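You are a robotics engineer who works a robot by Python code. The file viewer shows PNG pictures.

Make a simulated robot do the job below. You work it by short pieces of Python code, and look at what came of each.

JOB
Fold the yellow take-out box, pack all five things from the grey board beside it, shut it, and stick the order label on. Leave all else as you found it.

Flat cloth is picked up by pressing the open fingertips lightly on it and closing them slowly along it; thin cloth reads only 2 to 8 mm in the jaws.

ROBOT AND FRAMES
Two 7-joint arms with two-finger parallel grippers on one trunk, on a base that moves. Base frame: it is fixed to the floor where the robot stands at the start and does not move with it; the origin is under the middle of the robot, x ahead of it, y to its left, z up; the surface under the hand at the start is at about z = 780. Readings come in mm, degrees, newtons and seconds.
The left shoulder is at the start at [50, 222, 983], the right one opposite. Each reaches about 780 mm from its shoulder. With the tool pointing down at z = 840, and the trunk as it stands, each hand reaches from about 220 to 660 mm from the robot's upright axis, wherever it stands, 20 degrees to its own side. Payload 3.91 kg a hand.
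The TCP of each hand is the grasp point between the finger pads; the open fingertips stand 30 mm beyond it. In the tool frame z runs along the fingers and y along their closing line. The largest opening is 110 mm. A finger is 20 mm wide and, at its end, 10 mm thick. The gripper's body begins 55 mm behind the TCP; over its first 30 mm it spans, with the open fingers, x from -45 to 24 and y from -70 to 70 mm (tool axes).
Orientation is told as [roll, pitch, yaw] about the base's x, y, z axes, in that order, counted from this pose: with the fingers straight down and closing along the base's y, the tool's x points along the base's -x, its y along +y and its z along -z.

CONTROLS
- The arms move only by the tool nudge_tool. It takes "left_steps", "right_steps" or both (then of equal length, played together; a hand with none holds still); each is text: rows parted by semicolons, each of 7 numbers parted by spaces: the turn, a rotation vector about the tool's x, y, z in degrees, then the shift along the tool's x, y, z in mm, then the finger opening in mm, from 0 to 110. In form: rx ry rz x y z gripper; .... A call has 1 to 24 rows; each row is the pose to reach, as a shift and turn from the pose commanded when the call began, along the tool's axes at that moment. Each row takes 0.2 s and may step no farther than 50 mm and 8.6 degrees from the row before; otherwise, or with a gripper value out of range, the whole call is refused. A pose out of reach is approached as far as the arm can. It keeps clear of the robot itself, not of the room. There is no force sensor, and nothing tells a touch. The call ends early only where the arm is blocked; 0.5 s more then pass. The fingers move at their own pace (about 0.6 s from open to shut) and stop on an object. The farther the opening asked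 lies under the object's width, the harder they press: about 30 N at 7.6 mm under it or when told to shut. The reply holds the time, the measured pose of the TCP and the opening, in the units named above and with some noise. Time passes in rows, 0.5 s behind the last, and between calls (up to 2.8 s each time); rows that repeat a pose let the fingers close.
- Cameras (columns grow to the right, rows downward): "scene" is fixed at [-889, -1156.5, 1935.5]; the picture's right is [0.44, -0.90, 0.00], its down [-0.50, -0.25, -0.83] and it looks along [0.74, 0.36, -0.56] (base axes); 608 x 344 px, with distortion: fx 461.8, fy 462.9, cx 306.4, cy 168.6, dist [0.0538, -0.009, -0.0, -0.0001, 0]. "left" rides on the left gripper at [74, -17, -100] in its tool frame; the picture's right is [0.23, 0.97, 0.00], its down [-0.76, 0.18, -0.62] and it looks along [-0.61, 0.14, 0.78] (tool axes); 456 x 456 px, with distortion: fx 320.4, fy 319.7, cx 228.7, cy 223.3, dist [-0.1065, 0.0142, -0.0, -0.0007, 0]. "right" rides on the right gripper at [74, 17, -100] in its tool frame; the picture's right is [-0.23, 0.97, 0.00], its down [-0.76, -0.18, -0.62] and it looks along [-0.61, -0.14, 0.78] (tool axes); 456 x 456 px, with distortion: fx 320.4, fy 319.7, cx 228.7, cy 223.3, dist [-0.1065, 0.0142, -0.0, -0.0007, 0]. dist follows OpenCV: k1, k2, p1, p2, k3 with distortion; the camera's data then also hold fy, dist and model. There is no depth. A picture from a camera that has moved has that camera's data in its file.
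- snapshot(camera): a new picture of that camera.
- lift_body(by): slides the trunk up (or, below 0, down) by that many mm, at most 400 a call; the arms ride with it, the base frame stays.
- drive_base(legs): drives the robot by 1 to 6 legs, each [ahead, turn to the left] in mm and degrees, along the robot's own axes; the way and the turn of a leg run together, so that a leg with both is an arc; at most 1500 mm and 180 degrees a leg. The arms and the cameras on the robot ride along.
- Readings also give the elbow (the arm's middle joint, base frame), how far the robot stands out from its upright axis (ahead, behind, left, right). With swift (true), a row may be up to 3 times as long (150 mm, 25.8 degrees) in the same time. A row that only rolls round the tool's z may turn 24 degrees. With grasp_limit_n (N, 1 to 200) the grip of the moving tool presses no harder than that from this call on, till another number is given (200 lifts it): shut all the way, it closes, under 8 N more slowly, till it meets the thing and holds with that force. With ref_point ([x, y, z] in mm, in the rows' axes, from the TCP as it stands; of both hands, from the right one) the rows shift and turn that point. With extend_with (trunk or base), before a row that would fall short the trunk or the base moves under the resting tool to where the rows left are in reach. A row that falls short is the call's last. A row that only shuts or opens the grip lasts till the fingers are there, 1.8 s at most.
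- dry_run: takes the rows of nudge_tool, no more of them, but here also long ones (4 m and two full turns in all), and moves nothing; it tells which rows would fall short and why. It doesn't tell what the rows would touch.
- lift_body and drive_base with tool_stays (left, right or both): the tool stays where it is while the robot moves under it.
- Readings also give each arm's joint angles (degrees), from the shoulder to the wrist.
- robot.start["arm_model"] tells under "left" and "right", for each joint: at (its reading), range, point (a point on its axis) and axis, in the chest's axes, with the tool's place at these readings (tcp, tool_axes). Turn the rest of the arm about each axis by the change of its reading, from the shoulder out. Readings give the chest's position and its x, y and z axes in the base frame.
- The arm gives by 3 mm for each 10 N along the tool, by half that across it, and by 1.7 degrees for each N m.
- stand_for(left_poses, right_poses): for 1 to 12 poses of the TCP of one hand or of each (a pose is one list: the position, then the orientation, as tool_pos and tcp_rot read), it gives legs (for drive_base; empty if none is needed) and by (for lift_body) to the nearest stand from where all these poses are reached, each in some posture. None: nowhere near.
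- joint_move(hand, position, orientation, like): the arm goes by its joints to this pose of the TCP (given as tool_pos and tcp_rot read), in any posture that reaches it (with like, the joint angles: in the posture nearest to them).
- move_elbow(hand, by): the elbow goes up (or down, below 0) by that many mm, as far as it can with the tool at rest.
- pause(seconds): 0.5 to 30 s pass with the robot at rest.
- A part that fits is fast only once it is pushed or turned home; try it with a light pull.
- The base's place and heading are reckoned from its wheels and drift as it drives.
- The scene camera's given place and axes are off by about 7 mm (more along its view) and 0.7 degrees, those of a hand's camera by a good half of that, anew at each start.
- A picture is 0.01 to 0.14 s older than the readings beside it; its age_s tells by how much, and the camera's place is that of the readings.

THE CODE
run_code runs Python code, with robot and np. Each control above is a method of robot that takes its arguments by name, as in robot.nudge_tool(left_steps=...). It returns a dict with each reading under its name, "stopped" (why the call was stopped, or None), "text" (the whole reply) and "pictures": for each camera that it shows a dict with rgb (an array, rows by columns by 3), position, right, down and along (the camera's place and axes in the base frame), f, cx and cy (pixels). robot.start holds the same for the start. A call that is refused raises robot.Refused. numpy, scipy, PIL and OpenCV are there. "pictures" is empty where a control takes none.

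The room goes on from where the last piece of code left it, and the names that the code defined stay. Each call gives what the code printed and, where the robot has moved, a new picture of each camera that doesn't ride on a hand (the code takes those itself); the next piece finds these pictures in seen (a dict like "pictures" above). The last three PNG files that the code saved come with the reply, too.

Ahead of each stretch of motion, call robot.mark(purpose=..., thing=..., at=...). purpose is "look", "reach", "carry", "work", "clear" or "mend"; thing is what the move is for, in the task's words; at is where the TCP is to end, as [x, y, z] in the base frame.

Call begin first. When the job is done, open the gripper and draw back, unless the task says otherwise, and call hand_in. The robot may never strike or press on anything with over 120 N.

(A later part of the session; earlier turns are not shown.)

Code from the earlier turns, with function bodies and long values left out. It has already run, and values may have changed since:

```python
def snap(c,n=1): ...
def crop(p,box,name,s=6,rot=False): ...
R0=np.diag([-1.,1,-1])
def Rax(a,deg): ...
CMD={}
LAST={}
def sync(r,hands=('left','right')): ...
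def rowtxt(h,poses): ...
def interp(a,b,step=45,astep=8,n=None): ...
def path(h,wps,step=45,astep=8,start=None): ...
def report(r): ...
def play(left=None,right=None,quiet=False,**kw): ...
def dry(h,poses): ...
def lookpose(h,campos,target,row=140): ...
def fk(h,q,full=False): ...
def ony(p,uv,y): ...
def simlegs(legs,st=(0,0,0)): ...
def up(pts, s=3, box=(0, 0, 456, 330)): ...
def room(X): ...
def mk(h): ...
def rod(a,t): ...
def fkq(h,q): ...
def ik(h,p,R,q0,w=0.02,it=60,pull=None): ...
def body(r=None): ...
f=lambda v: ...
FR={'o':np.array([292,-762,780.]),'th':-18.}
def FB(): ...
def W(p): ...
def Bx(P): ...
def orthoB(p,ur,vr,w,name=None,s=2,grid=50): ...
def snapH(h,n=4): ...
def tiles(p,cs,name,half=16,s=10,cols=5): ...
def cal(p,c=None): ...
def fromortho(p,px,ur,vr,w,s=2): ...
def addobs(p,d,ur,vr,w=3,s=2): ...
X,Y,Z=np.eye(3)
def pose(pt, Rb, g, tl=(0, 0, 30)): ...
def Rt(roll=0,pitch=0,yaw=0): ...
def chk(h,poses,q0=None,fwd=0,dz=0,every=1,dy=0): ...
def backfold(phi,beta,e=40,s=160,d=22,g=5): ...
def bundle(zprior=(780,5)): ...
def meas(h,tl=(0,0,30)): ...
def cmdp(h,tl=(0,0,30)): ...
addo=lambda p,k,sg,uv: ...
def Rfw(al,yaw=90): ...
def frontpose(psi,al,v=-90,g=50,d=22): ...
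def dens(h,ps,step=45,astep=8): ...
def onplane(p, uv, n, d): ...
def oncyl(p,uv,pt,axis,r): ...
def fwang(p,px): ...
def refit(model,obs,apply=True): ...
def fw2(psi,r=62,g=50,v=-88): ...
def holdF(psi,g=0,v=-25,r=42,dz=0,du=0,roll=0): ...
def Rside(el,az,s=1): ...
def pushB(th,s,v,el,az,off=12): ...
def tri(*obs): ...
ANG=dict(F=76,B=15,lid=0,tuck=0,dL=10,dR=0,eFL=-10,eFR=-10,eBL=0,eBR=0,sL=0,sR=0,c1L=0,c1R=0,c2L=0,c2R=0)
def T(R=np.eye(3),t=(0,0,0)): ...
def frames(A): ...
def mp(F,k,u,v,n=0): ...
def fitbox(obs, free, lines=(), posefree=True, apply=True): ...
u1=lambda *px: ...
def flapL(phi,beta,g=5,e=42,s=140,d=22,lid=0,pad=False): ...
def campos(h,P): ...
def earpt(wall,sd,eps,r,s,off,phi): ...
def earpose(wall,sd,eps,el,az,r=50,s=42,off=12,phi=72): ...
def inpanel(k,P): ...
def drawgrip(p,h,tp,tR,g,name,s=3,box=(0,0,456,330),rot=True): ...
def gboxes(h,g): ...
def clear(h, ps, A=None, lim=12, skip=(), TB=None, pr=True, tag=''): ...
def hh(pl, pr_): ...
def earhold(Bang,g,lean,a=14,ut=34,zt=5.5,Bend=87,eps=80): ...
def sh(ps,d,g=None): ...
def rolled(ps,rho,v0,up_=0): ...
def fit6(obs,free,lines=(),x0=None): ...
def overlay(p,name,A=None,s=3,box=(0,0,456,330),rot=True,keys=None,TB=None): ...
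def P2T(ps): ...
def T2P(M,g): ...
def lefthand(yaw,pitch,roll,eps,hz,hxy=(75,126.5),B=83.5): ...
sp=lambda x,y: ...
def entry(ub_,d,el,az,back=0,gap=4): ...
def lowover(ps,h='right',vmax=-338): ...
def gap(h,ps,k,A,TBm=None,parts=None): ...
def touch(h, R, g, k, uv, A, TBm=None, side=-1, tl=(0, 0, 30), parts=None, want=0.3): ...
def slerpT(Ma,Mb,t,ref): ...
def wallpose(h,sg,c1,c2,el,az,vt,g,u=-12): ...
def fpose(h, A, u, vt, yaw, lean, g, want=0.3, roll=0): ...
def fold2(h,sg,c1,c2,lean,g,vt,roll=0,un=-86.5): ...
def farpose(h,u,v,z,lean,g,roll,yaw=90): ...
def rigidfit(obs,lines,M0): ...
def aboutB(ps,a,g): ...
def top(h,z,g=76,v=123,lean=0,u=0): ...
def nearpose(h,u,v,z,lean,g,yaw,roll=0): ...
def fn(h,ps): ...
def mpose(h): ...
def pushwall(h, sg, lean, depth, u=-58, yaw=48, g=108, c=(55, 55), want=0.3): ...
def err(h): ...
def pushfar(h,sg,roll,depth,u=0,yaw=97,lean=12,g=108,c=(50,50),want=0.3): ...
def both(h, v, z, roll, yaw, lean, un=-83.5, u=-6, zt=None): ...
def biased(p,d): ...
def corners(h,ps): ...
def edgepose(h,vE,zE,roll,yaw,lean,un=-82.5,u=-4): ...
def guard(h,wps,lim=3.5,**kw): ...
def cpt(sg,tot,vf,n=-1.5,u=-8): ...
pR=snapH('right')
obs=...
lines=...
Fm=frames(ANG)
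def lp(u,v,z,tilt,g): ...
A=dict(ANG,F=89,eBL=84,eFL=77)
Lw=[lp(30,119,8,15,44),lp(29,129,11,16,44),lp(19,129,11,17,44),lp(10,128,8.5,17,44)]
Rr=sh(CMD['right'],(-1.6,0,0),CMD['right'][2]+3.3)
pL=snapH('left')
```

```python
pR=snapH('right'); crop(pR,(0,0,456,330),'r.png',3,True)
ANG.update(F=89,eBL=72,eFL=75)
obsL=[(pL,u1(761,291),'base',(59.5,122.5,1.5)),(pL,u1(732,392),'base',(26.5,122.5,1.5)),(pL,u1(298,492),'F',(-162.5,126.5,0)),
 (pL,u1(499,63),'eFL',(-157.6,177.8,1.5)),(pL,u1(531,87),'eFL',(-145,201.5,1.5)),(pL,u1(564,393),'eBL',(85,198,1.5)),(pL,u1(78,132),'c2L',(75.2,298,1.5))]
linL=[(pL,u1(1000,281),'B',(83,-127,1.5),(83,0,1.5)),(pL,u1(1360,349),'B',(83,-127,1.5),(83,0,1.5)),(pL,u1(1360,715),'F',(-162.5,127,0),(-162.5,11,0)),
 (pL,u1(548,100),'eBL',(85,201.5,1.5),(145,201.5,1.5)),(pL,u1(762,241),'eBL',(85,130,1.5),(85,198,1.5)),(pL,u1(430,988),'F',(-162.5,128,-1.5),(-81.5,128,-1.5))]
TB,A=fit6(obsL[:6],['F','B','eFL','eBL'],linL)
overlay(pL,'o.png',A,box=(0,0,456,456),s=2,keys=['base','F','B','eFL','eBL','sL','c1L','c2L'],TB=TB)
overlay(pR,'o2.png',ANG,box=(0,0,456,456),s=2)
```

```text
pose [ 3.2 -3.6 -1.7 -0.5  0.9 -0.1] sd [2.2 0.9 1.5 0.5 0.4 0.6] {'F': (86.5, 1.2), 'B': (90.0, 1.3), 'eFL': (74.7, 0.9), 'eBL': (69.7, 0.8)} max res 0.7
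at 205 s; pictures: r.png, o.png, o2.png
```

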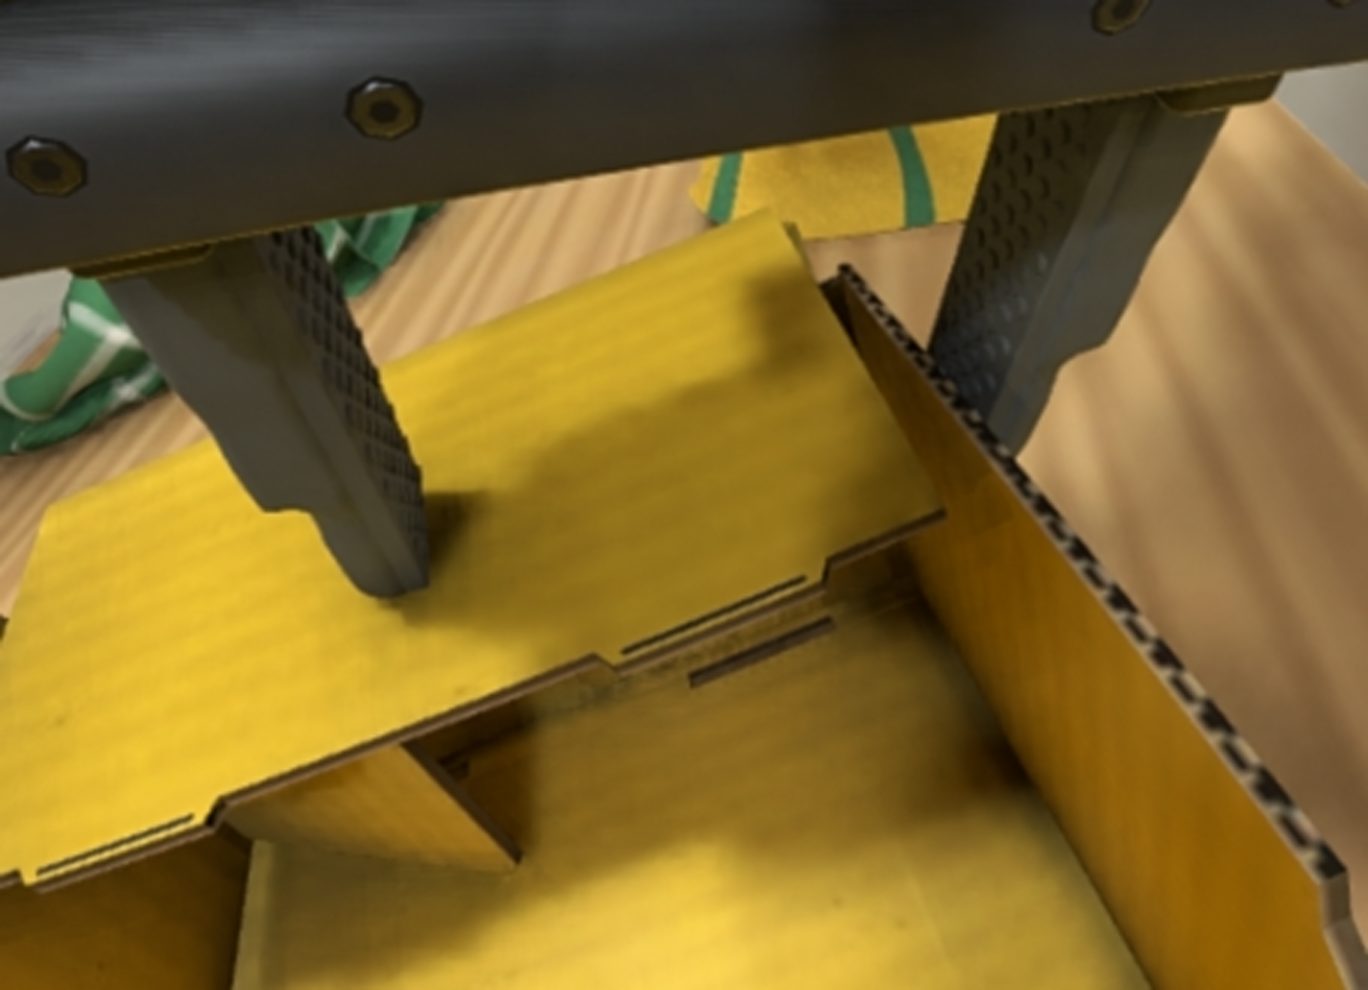

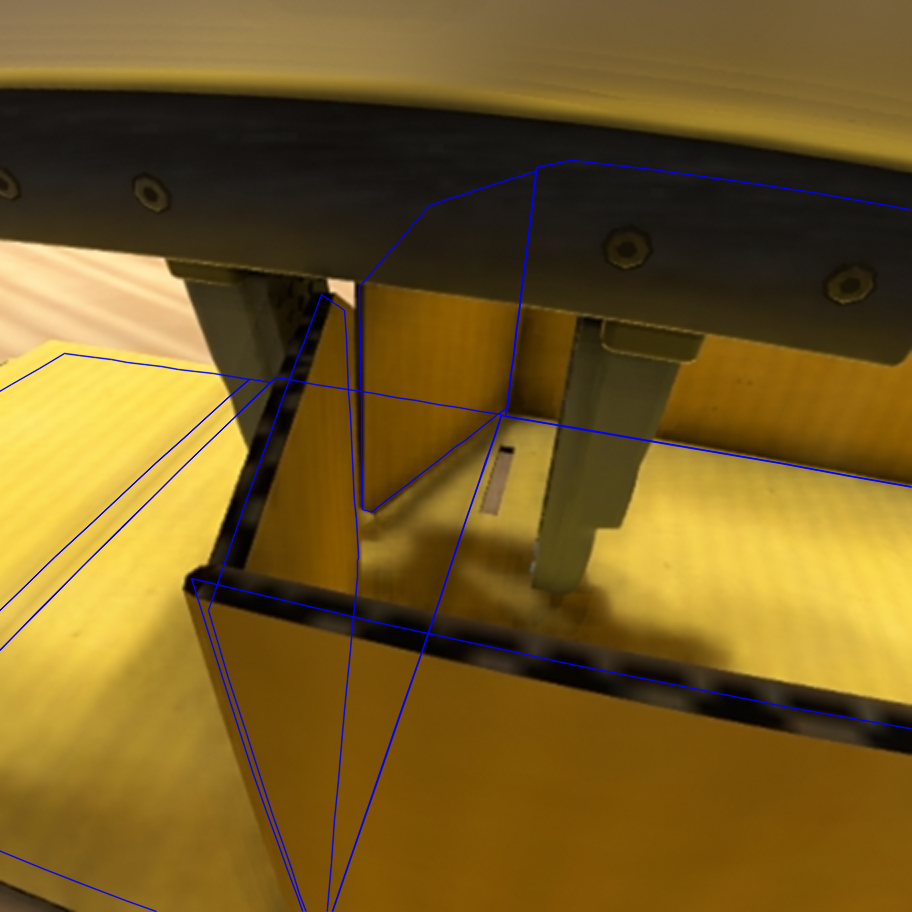

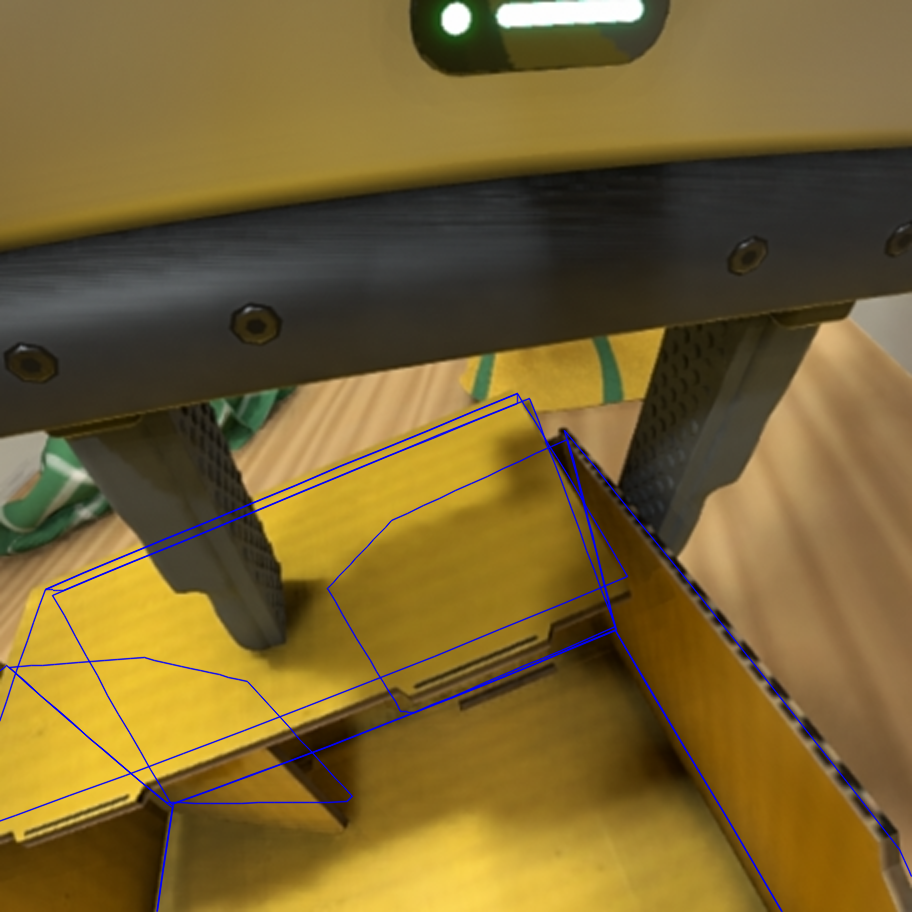

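```python
ANG.update(F=87,B=89,eBL=70,eFL=75,eBR=119)
pLb=biased(pL,(0,3,0))
oL=[(pLb,)+o[1:] for o in obsL[:6]]; lL=[(pLb,)+o[1:] for o in linL]
obs=[(pR,u1(770,208),'c2R',(-78,-219.5,-1.5)),(pR,u1(47,506),'c2R',(78,-219.5,-1.5)),(pR,u1(943,510),'c2R',(-75.2,-298,-1.5)),(pR,u1(843,268),'F',(-162.5,-127,0)),
 (pR,u1(826,557),'c2R',(-58.5,-298,-1.5)),(pR,u1(595,654),'c2R',(-27.5,-298,-1.5)),(pR,u1(218,801),'c2R',(27.5,-298,-1.5)),
 (pR,u1(831,623),'base',(-59.5,-122.5,1.5)),(pR,u1(691,682),'base',(-26.5,-122.5,1.5)),(pR,u1(516,864),'eBR',(85,-200,1.5)),(pR,u1(1330,873),'F',(-162.5,-11,0))]
lines=[(pR,u1(1025,778),'F',(-83,-127,1.5),(-83,0,1.5)),(pR,u1(1153,988),'F',(-83,-127,1.5),(-83,0,1.5)),
 (pR,u1(251,845),'B',(83,-127,1.5),(83,0,1.5)),(pR,u1(233,988),'B',(83,-127,1.5),(83,0,1.5))]
fitbox(obs,['F','sR','c1R','c2R','eBR'],lines,apply=False)
fitbox(obsL[:6],['F','B','eFL','eBL'],linL,apply=False)
fitbox(obs+oL,['F','B','eFL','eBL','sR','c1R','c2R','eBR'],lines+lL,apply=True)
print(fn('left',mpose('left')),fn('right',mpose('right')))
```

```text
shift [ 1.3 -0.4  0.1] sd [0.6 0.7 0.3] {'F': (88.3, 0.6), 'sR': (72.2, 1.0), 'c1R': (59.0, 6.6), 'c2R': (56.1, 6.7), 'eBR': (115.5, 1.0)} max res 1.4
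shift [-0.7 -4.4 -0.3] sd [1.  0.5 0.4] {'F': (89.0, 0.6), 'B': (90.1, 1.2), 'eFL': (74.2, 0.8), 'eBL': (70.1, 0.8)} max res 1.5
shift [ 0.9 -1.   0.2] sd [0.3 0.4 0.2] {'F': (88.5, 0.4), 'B': (90.1, 0.9), 'eFL': (74.4, 0.7), 'eBL': (70.5, 0.8), 'sR': (72.6, 0.9), 'c1R': (60.1, 6.5), 'c2R': (54.6, 6.6), 'eBR': (115.7, 0.9)} max res 2.1
far [  8. 102.   9.] near [  8. 150.   8.] far [ -2. -99.  86.] near [-86. -99.  65.]
at 205 s; pictures: none, as the robot has not moved
```

```python
robot.mark(purpose='work',thing='yellow take-out box: hold both left ears',at=list(lp(9.5,124,0,17,0)[0].round()))
r=play(left=[lp(9.5,124.5,8.3,17,22),lp(9.5,124,8,17,0),lp(9.5,124,8,17,0),lp(9.5,124,8,17,0),lp(9.5,124,-0.5,17,0)],quiet=True)
print(err('left').round(1),fn('left',mpose('left')),LAST['left_opening'],err('right').round(1))
pL=snapH('left'); crop(pL,(0,0,456,330),'l.png',3,True); pR=snapH('right'); overlay(pR,'o2.png',ANG,box=(0,0,456,456),s=2)
```

```text
[-1.3 -1.7 10.1] far [  8. 116.  10.] near [  8. 123.  10.] 2.5 [0.7 1.5 2.8]
at 206 s; pictures: scene, l.png, o2.png
```

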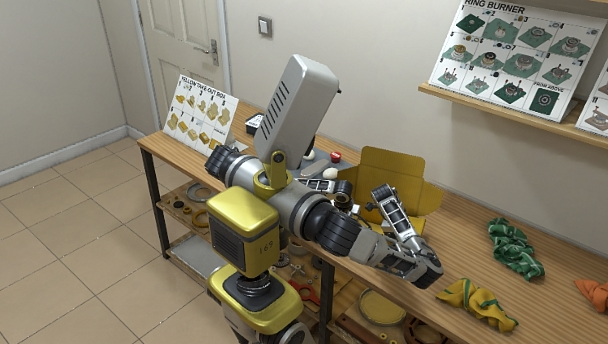

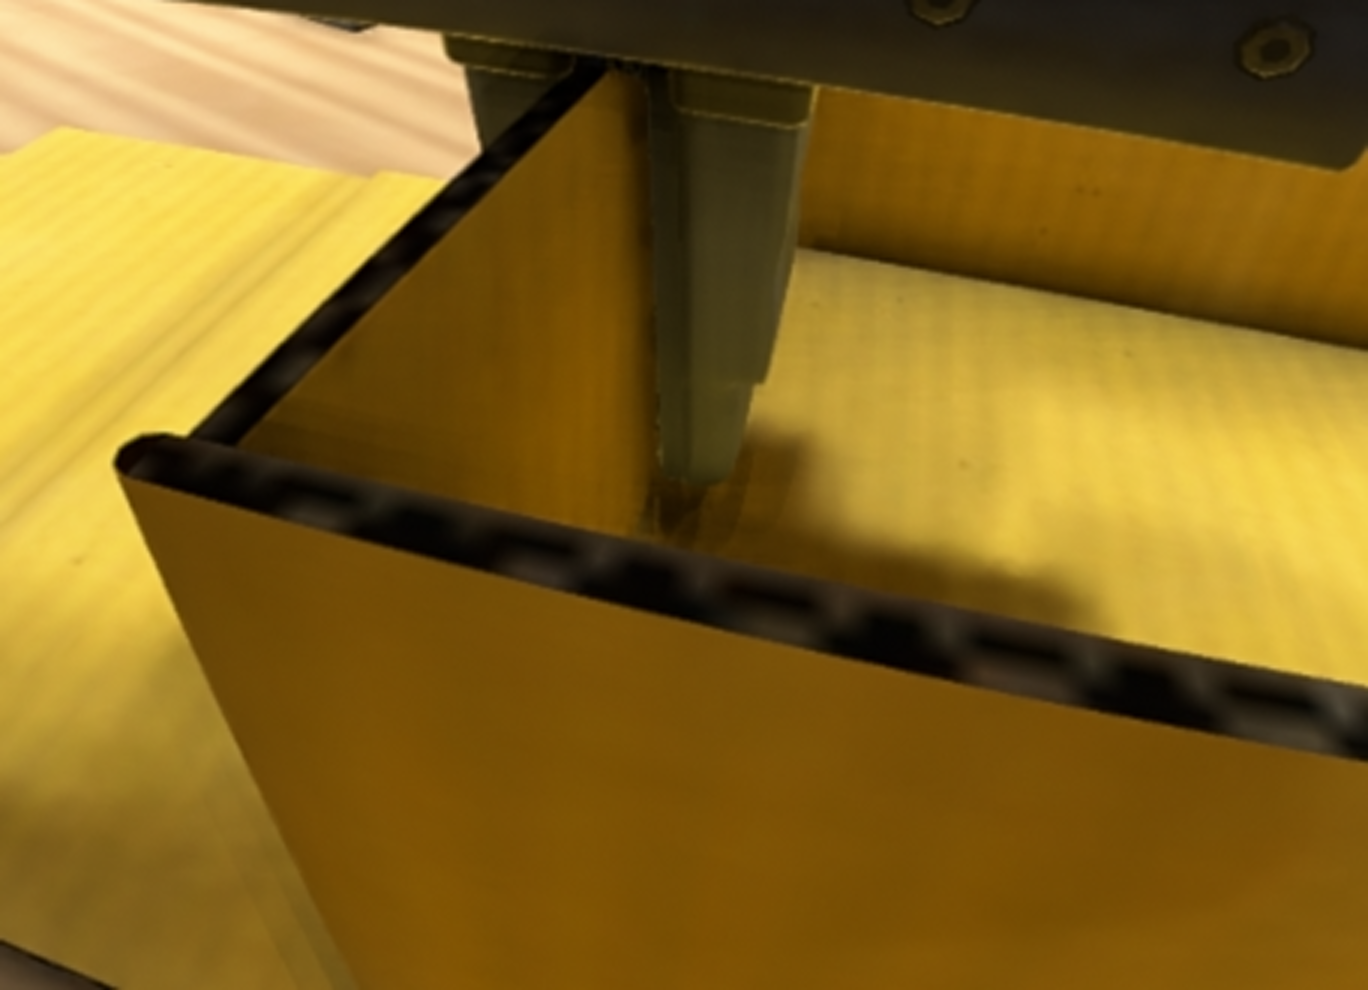

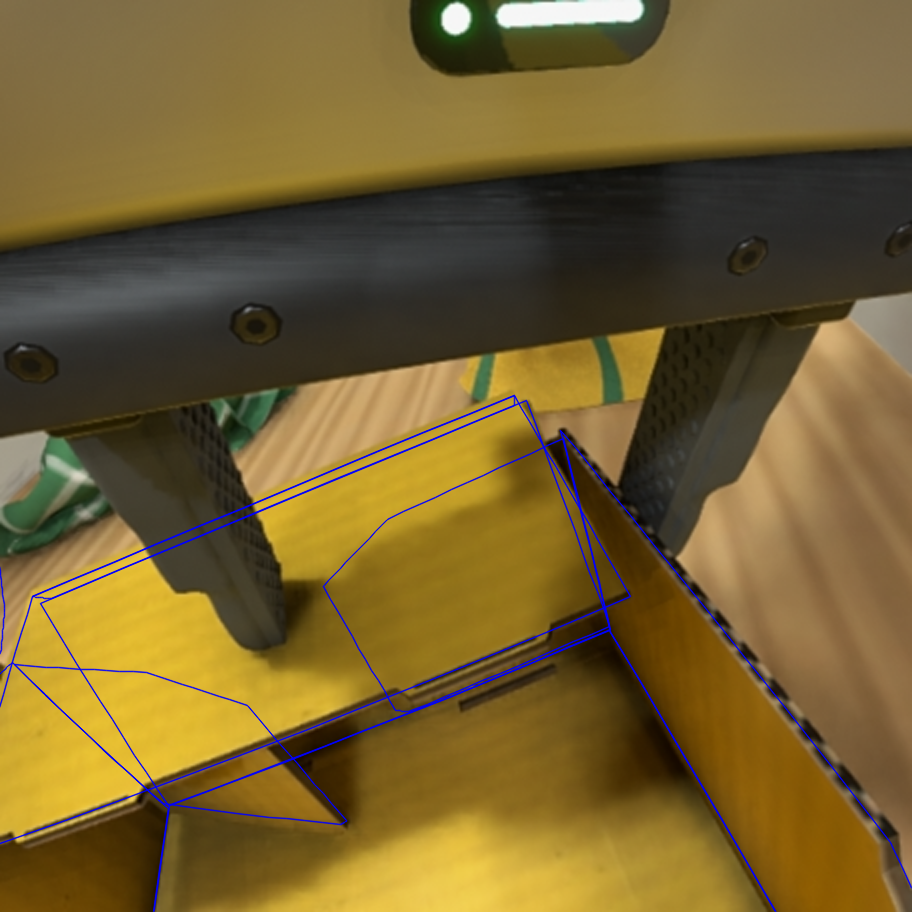

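```python
pS=snap('scene',8); crop(pS,(310,150,430,250),'s.png',9)
overlay(pL,'o.png',dict(ANG,eBL=70,eFL=90),box=(100,100,340,330),s=4,keys=['eFL','eBL'],TB=T(t=(-1,-3.4,0)))
print(LAST['right_joints'] if 'right_joints' in LAST else [k for k in LAST if 'right' in k])
```

```text
['right_tool_pos', 'right_tcp_rot', 'right_opening', 'right_joint angles', 'right_elbow', "right joints allow a turn about the tool's z of"]
at 206 s; pictures: s.png, o.png
```

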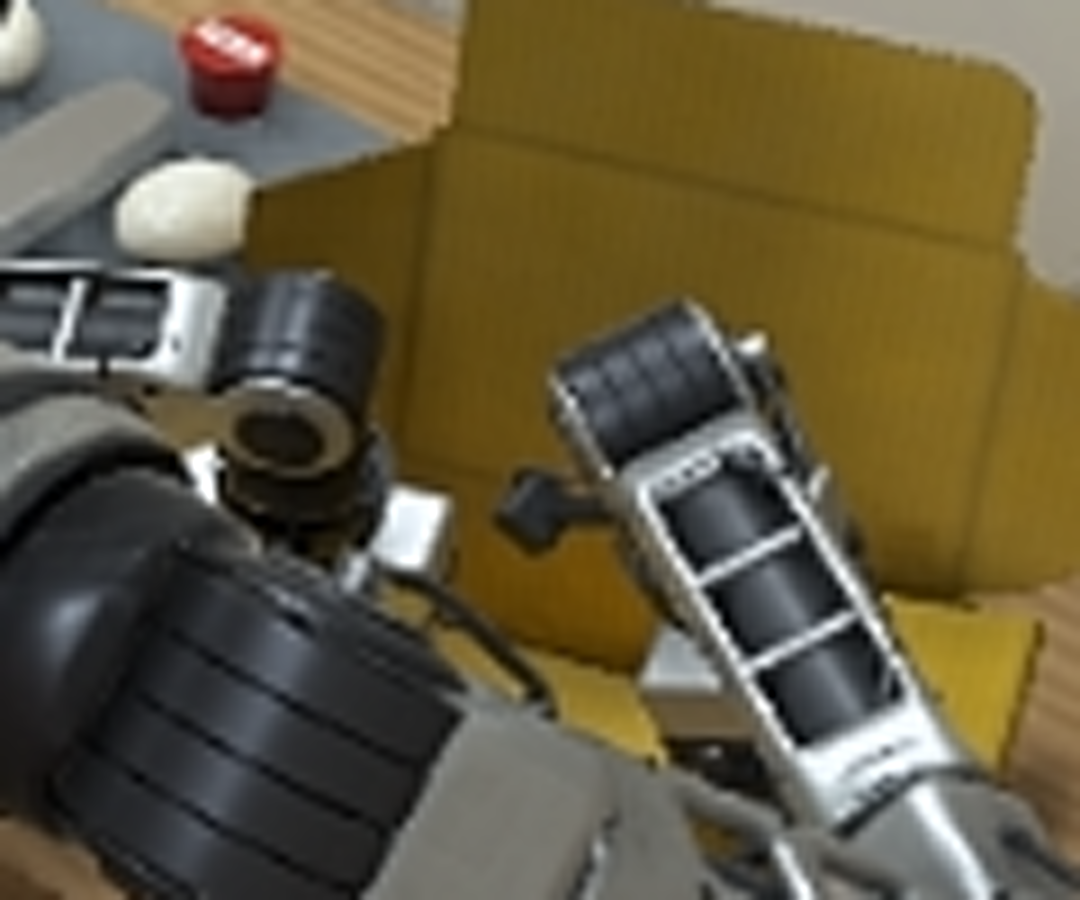

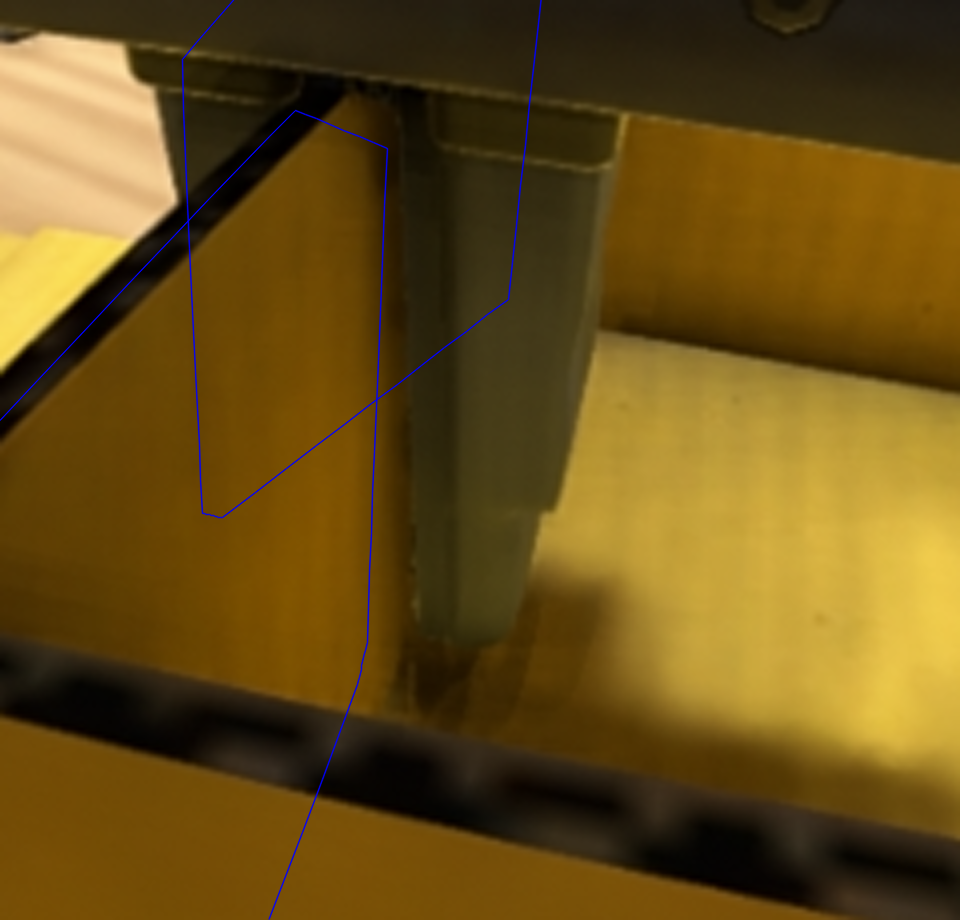

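```python
def lowpose(h,u,v,z,yaw,lean,roll,g):
    s=1 if h=='left' else -1
    R=Rax(X,-s*roll)@Rax(Z,s*yaw)@Rax(X,-s*lean)@R0
    ps=pose((u,v,z),R,g,tl=(0,-s*g/2,30)); return sh(ps,(0,0,z-corners(h,ps)[:,2].min()))
def two(h,N,Fp,u=0,tilt=0):
    # N: (|v|,z) of the outer pad's tip, Fp: of the inner pad's tip
    s=1 if h=='left' else -1; d=np.array([N[0]-Fp[0],Fp[1]-N[1]],float); g=np.linalg.norm(d); ln=np.degrees(np.arctan2(d[1],d[0]))
    return pose((u,s*N[0],N[1]),Rax(X,-s*ln)@Rax(Y,-tilt)@R0,g,tl=(0,s*g/2,30))
print(corners('right',mpose('right')).round(1))
PV=[lowpose('right',*a) for a in [(-6,-98,90,93,12,-19,100),(-9,-103,89.5,78,12,-13,108),(-11,-106,89.5,58,14,-6,108),(-10,-106,89.5,38,17,0,108),(-6,-103,89.5,18,22,0,92)]]+[two('right',(162,57),(100,90))]
A=dict(ANG,F=89,B=90,sR=65,c1R=61,c2R=51,eBR=80,eFR=78,eBL=90,eFL=90)
for w in PV: clear('right',w,A,lim=10,tag=fn('right',w)+str(hh(mpose('left'),w)))
PP=path('right',PV,astep=8.5); print(len(PP)); dry('right',PP)
FW=[two('right',*a) for a in [((149,58),(91,93)),((139,59),(83,94)),((131,60),(76,92)),((130.5,56),(78,72)),((130.5,48),(88,52)),((130.5,35),(102,35)),((130.5,22),(116,22))]]
for w in FW: print(fn('right',w),round(w[2]),hh(mpose('left'),w))
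dry('right',PP+FW);
```

```text
[[  -8.3 -108.6   88.2]
 [   1.4 -108.6   90.6]
 [  -6.5  -90.    81. ]
 [   3.2  -90.    83.5]]
far [ -1. -98.  94.] near [-104. -100.   72.](28, 'left.body2', 'right.cam') c2R:tip++2
far [  -4. -102.   92.] near [-112. -129.   75.](59, 'right.cam', 'left.body2') c2R:tip++2
far [  -7. -103.   91.] near [-100. -164.   70.](105, 'left.body2', 'right.cam') c2R:tip++2
far [  -7. -102.   91.] near [ -74. -187.   58.](156, 'left.body2', 'right.cam') c2R:tip++2
far [ -5. -99.  91.] near [ -32. -184.   55.](156, 'right.tip+', 'left.body') c2R:tip++2
far [ -0. -96.  92.] near [  -0. -162.   57.](156, 'right.tip+', 'left.body') sR:tip-+6,fin-+8 c1R:tip-+7,fin-+8 c2R:tip++2
15
every row is in reach
far [  0. -87.  96.] near [   0. -149.   58.] 68 (147, 'right.tip+', 'left.body')
far [  0. -79.  97.] near [  -0. -139.   59.] 66 (139, 'left.body', 'right.tip+')
far [  0. -72.  95.] near [   0. -131.   60.] 64 (132, 'right.tip+', 'left.body')
far [  0. -73.  73.] near [   0. -130.   56.] 55 (134, 'left.body', 'right.tip+')
far [ -0. -83.  52.] near [   0. -130.   48.] 43 (124, 'left.body', 'right.body')
far [ -0. -97.  35.] near [   0. -130.   35.] 28 (123, 'right.body', 'left.body2')
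far [   0. -111.   22.] near [   0. -130.   22.] 14 (130, 'right.body2', 'left.body2')
every row is in reach
at 206 s; pictures: scene
```

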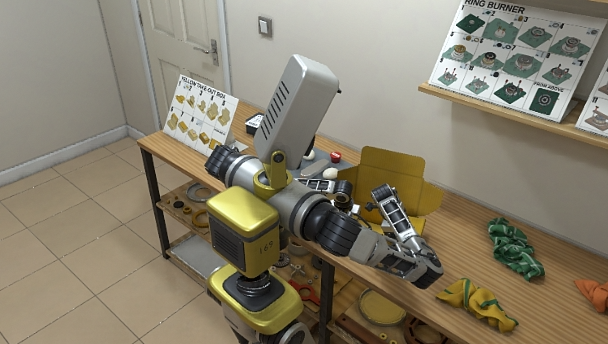

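```python
robot.mark(purpose='work',thing='yellow take-out box: right side wall',at=list(PV[-1][0].round()))
r=play(right=path('right',PV[:2],astep=8.5),quiet=True); print(err('right').round(1),fn('right',mpose('right')),err('left').round(1))
pR=snapH('right'); overlay(pR,'o2.png',A,box=(0,0,456,456),s=2); crop(pR,(0,0,456,330),'r.png',3,True)
```

```text
[-2.5  0.2 -1.1] far [  -7. -101.   92.] near [-115. -129.   73.] [-1.2 -2.2  9.9]
at 207 s; pictures: scene, o2.png, r.png
```

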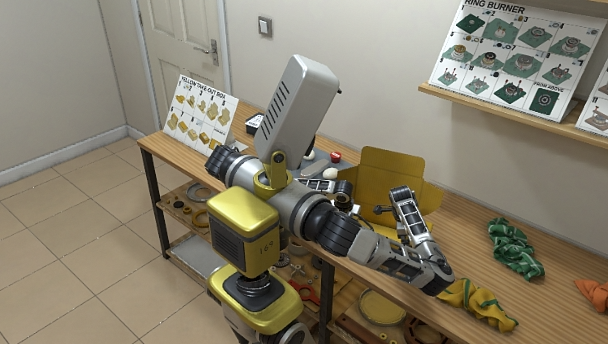

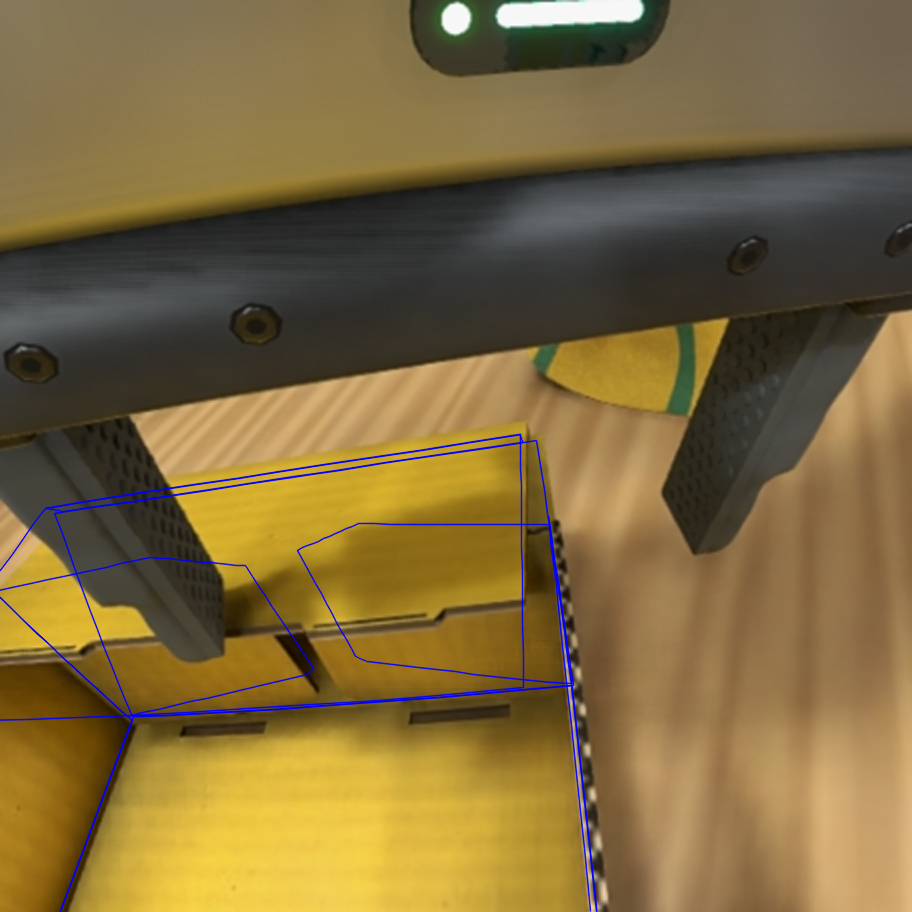

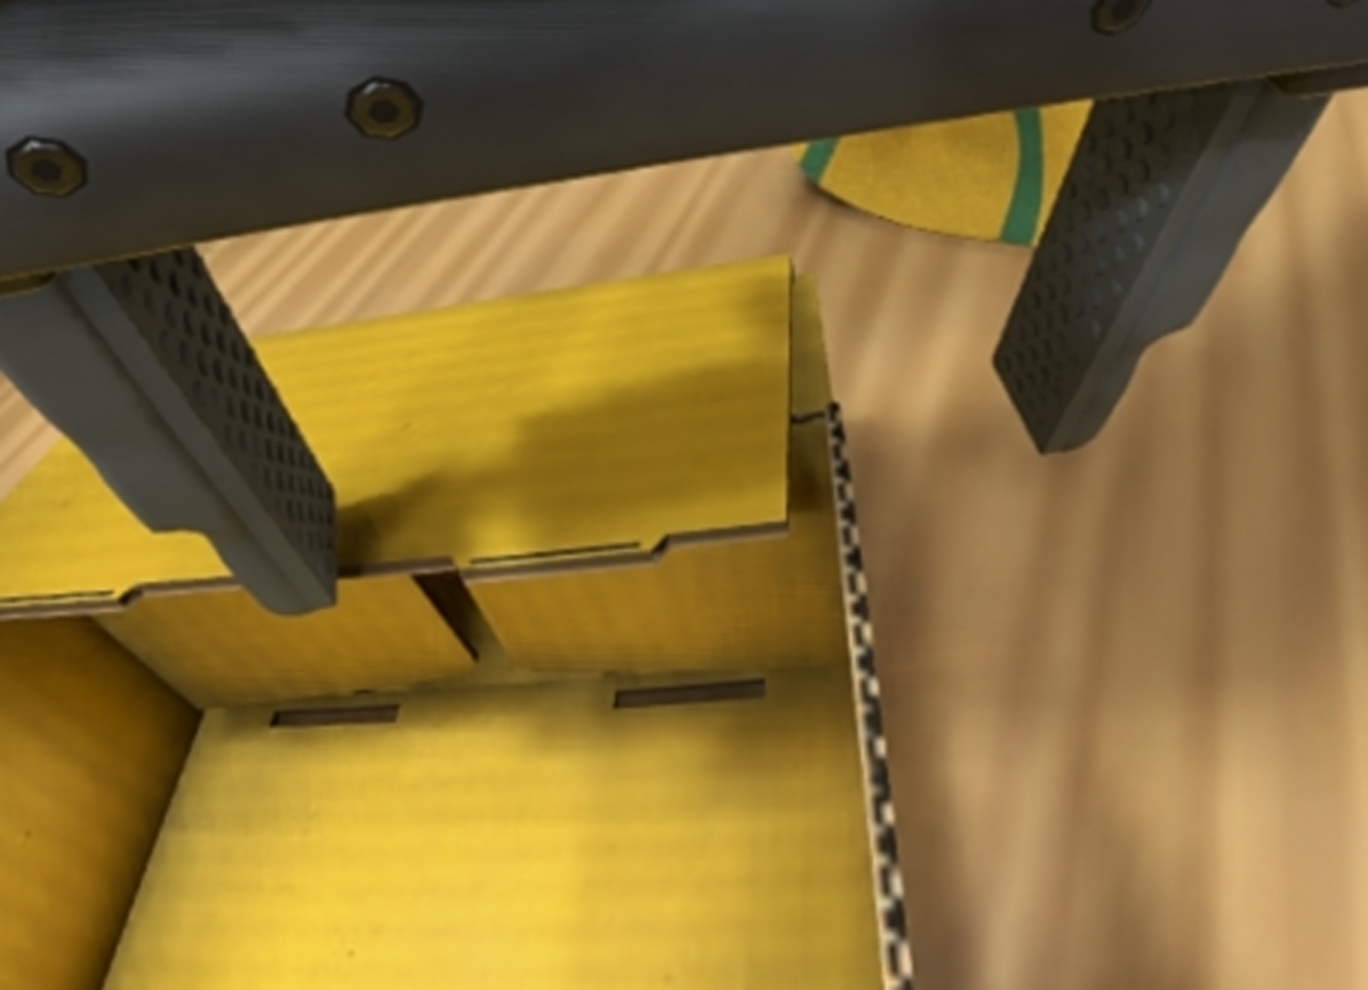

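```python
ANG.update(F=88,B=90,sR=52,c1R=52,c2R=48,eBR=85,eFR=85,eBL=90,eFL=90)
obs=[(pR,u1(789,257),'c2R',(-78,-219.5,-1.5)),(pR,u1(816,277),'sR',(-82,-211,0)),(pR,u1(785,521),'c2R',(-75.2,-298,-1.5)),(pR,u1(833,407),'F',(-162.5,-127,0)),
 (pR,u1(667,536),'c2R',(-58.5,-298,-1.5)),(pR,u1(452,558),'c2R',(-27.5,-298,-1.5)),(pR,u1(132,590),'c2R',(27.5,-298,-1.5)),
 (pR,u1(765,688),'base',(-59.5,-122.5,1.5)),(pR,u1(614,700),'base',(-26.5,-122.5,1.5)),(pR,u1(397,713),'base',(26.5,-122.5,1.5)),(pR,u1(273,720),'base',(59.5,-122.5,1.5)),(pR,u1(474,660),'eBR',(85,-200,1.5))]
lines=[(pR,u1(898,980),'F',(-162.5,-127,0),(-162.5,0,0)),(pR,u1(203,712),'B',(83,-127,1.5),(83,0,1.5)),(pR,u1(104,988),'B',(83,-127,1.5),(83,0,1.5)),(pR,u1(90,617),'B',(83,-125,1.5),(160,-125,1.5))]
fitbox(obs,['F','B','sR','c1R','c2R','eBR'],lines,apply=True)
Fm=frames(ANG); print([mp(Fm,k,0,v,-1.5).round(1) for k,v in (('sR',-211),('c2R',-219.5),('c2R',-298))]); print(corners('right',mpose('right')).round(1))
```

```text
shift [-2.2  2.5  0.1] sd [0.8 0.5 0.3] {'F': (89.4, 0.6), 'B': (90.0, 1.6), 'sR': (50.5, 1.1), 'c1R': (68.4, 8.3), 'c2R': (49.9, 8.5), 'eBR': (82.9, 1.4)} max res 0.8
[array([   0. , -181.9,   64.6]), array([   0. , -177. ,   74.5]), array([  0. , -99.9,  89.7])]
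[[  -7.3 -114.7   93. ]
 [   2.2 -112.3   94.6]
 [ -11.4  -95.6   88.6]
 [  -1.9  -93.2   90.3]]
at 207 s; pictures: none, as the robot has not moved
```

```python
PV=[lowpose('right',*a) for a in [(-10,-113,95,62,14,-7,108),(-10,-118,96,40,17,0,108),(-6,-119,96,18,25,0,100)]]+[two('right',(180,47),(118,96))]
A=dict(ANG,sR=48,c1R=60,c2R=53)
for w in PV: clear('right',w,A,lim=10,tag=fn('right',w))
FW=[two('right',*a) for a in [((170,49),(111,96)),((160,53),(102,95)),((149,57),(92,94)),((139,59),(84,94))]]
PP=path('right',PV,astep=8.5); print(len(PP))
r=play(right=PP+FW,quiet=True); print(err('right').round(1),fn('right',mpose('right')),err('left').round(1),LAST['right_opening'])
pR=snapH('right'); overlay(pR,'o2.png',dict(ANG,sR=80,c1R=52,c2R=48),box=(0,0,456,456),s=2); crop(pR,(0,0,456,330),'r.png',3,True)
```

```text
far [  -6. -111.   97.] near [-103. -165.   76.] c2R:tip+-2
far [  -7. -114.   97.] near [ -76. -197.   64.] sR:tip-+6 c1R:tip-+8 c2R:tip++0
far [  -5. -115.   98.] near [ -34. -205.   54.] c2R:tip++1
far [  -0. -114.   99.] near [  -0. -180.   47.] sR:tip-+6,fin-+9 c1R:tip-+6,fin-+9 c2R:tip++2
12
[-0.9 -0.6 -1.7] far [ -1. -80.  95.] near [  -1. -140.   57.] [-1.2 -2.2  9.7] 65.6
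at 211 s; pictures: scene, o2.png, r.png
```

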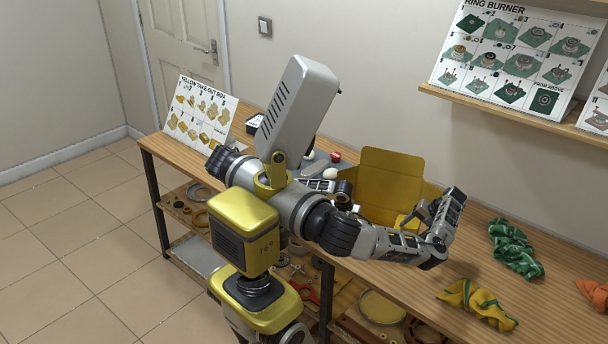

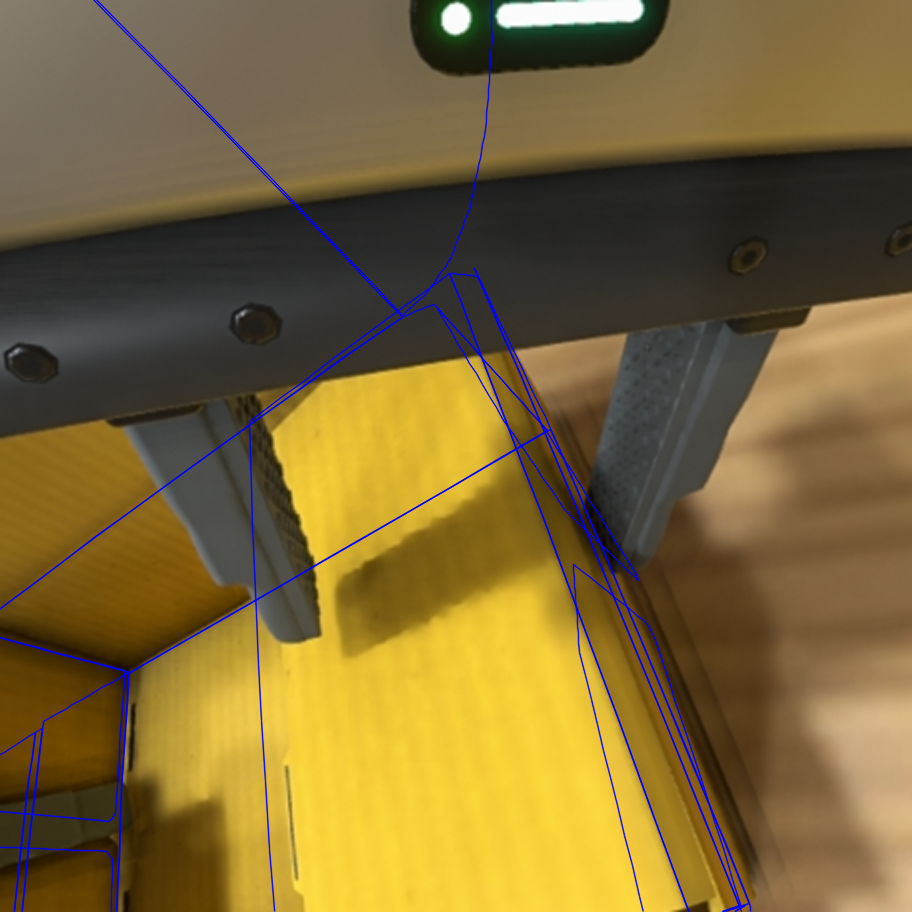

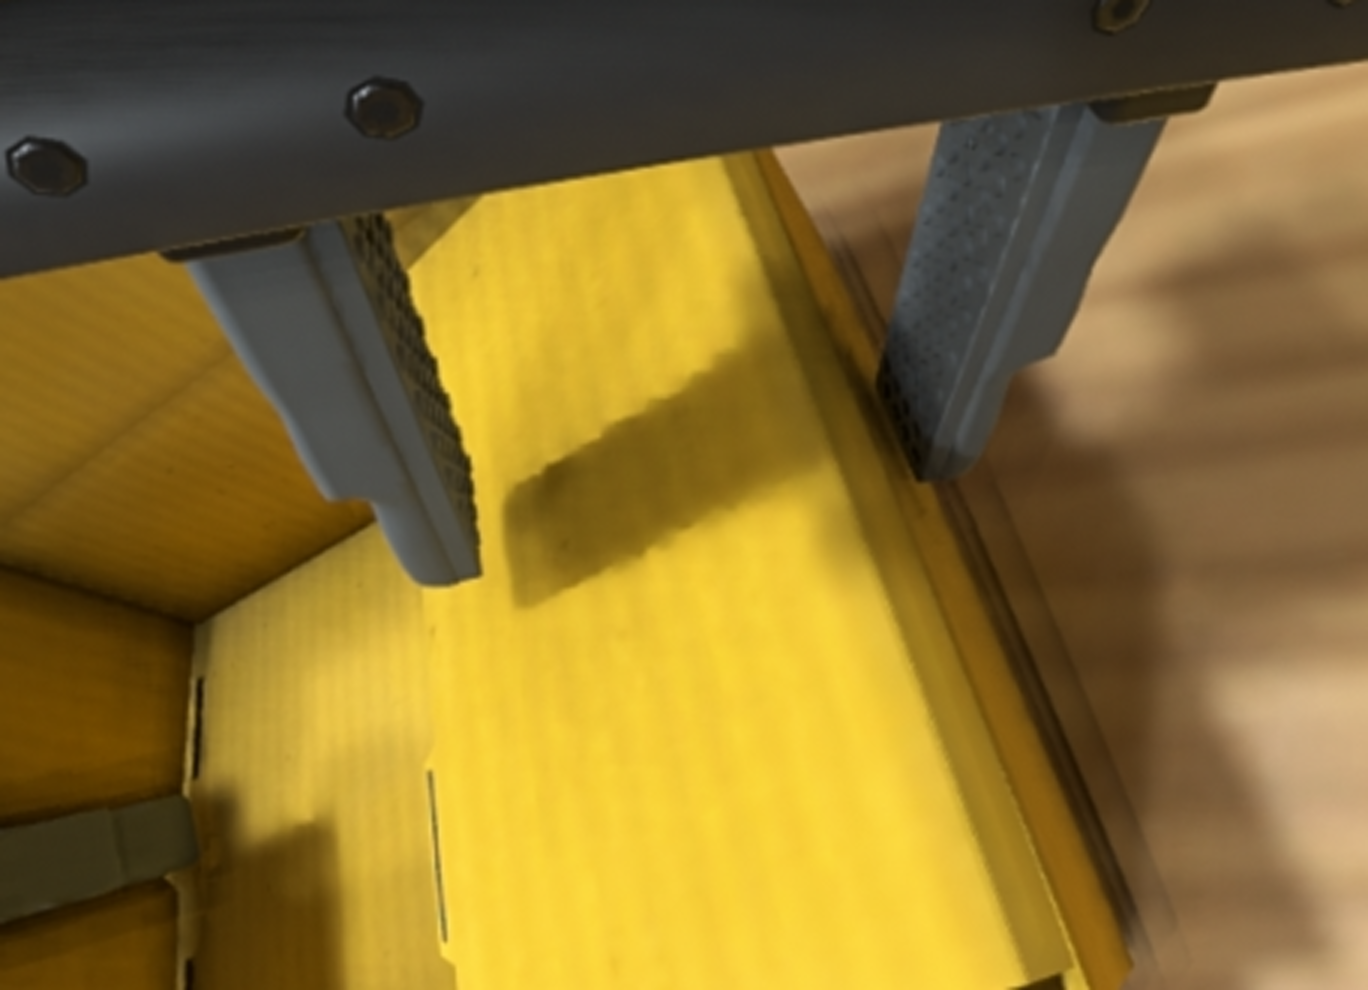

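```python
robot.mark(purpose='work',thing='yellow take-out box: right inner wall',at=list(two('right',(130.5,22),(116,22))[0].round()))
FW=[two('right',*a) for a in [((131.5,58),(78,86)),((130.5,55),(79,70)),((130.5,48),(88,52)),((130.5,36),(101,36))]]
guard('right',FW,lim=4)
pR=snapH('right'); overlay(pR,'o2.png',dict(ANG,sR=90,c1R=82,c2R=76),box=(0,0,456,456),s=2); crop(pR,(0,0,456,330),'r.png',3,True)
```

```text
0 [ 0.1 -0.5 -0.1] far [  0. -74.  88.] near [   0. -132.   58.] g 60.7
1 [-0.3 -1.2 -0.3] far [ -0. -76.  71.] near [  -0. -132.   55.] g 53.9
2 [ 0.3 -1.4  0.3] far [  0. -84.  53.] near [   0. -132.   48.] g 43.2
3 [-0.6 -2.5  0.7] far [ -1. -98.  37.] near [  -0. -133.   37.] g 29.9
at 214 s; pictures: scene, o2.png, r.png
```

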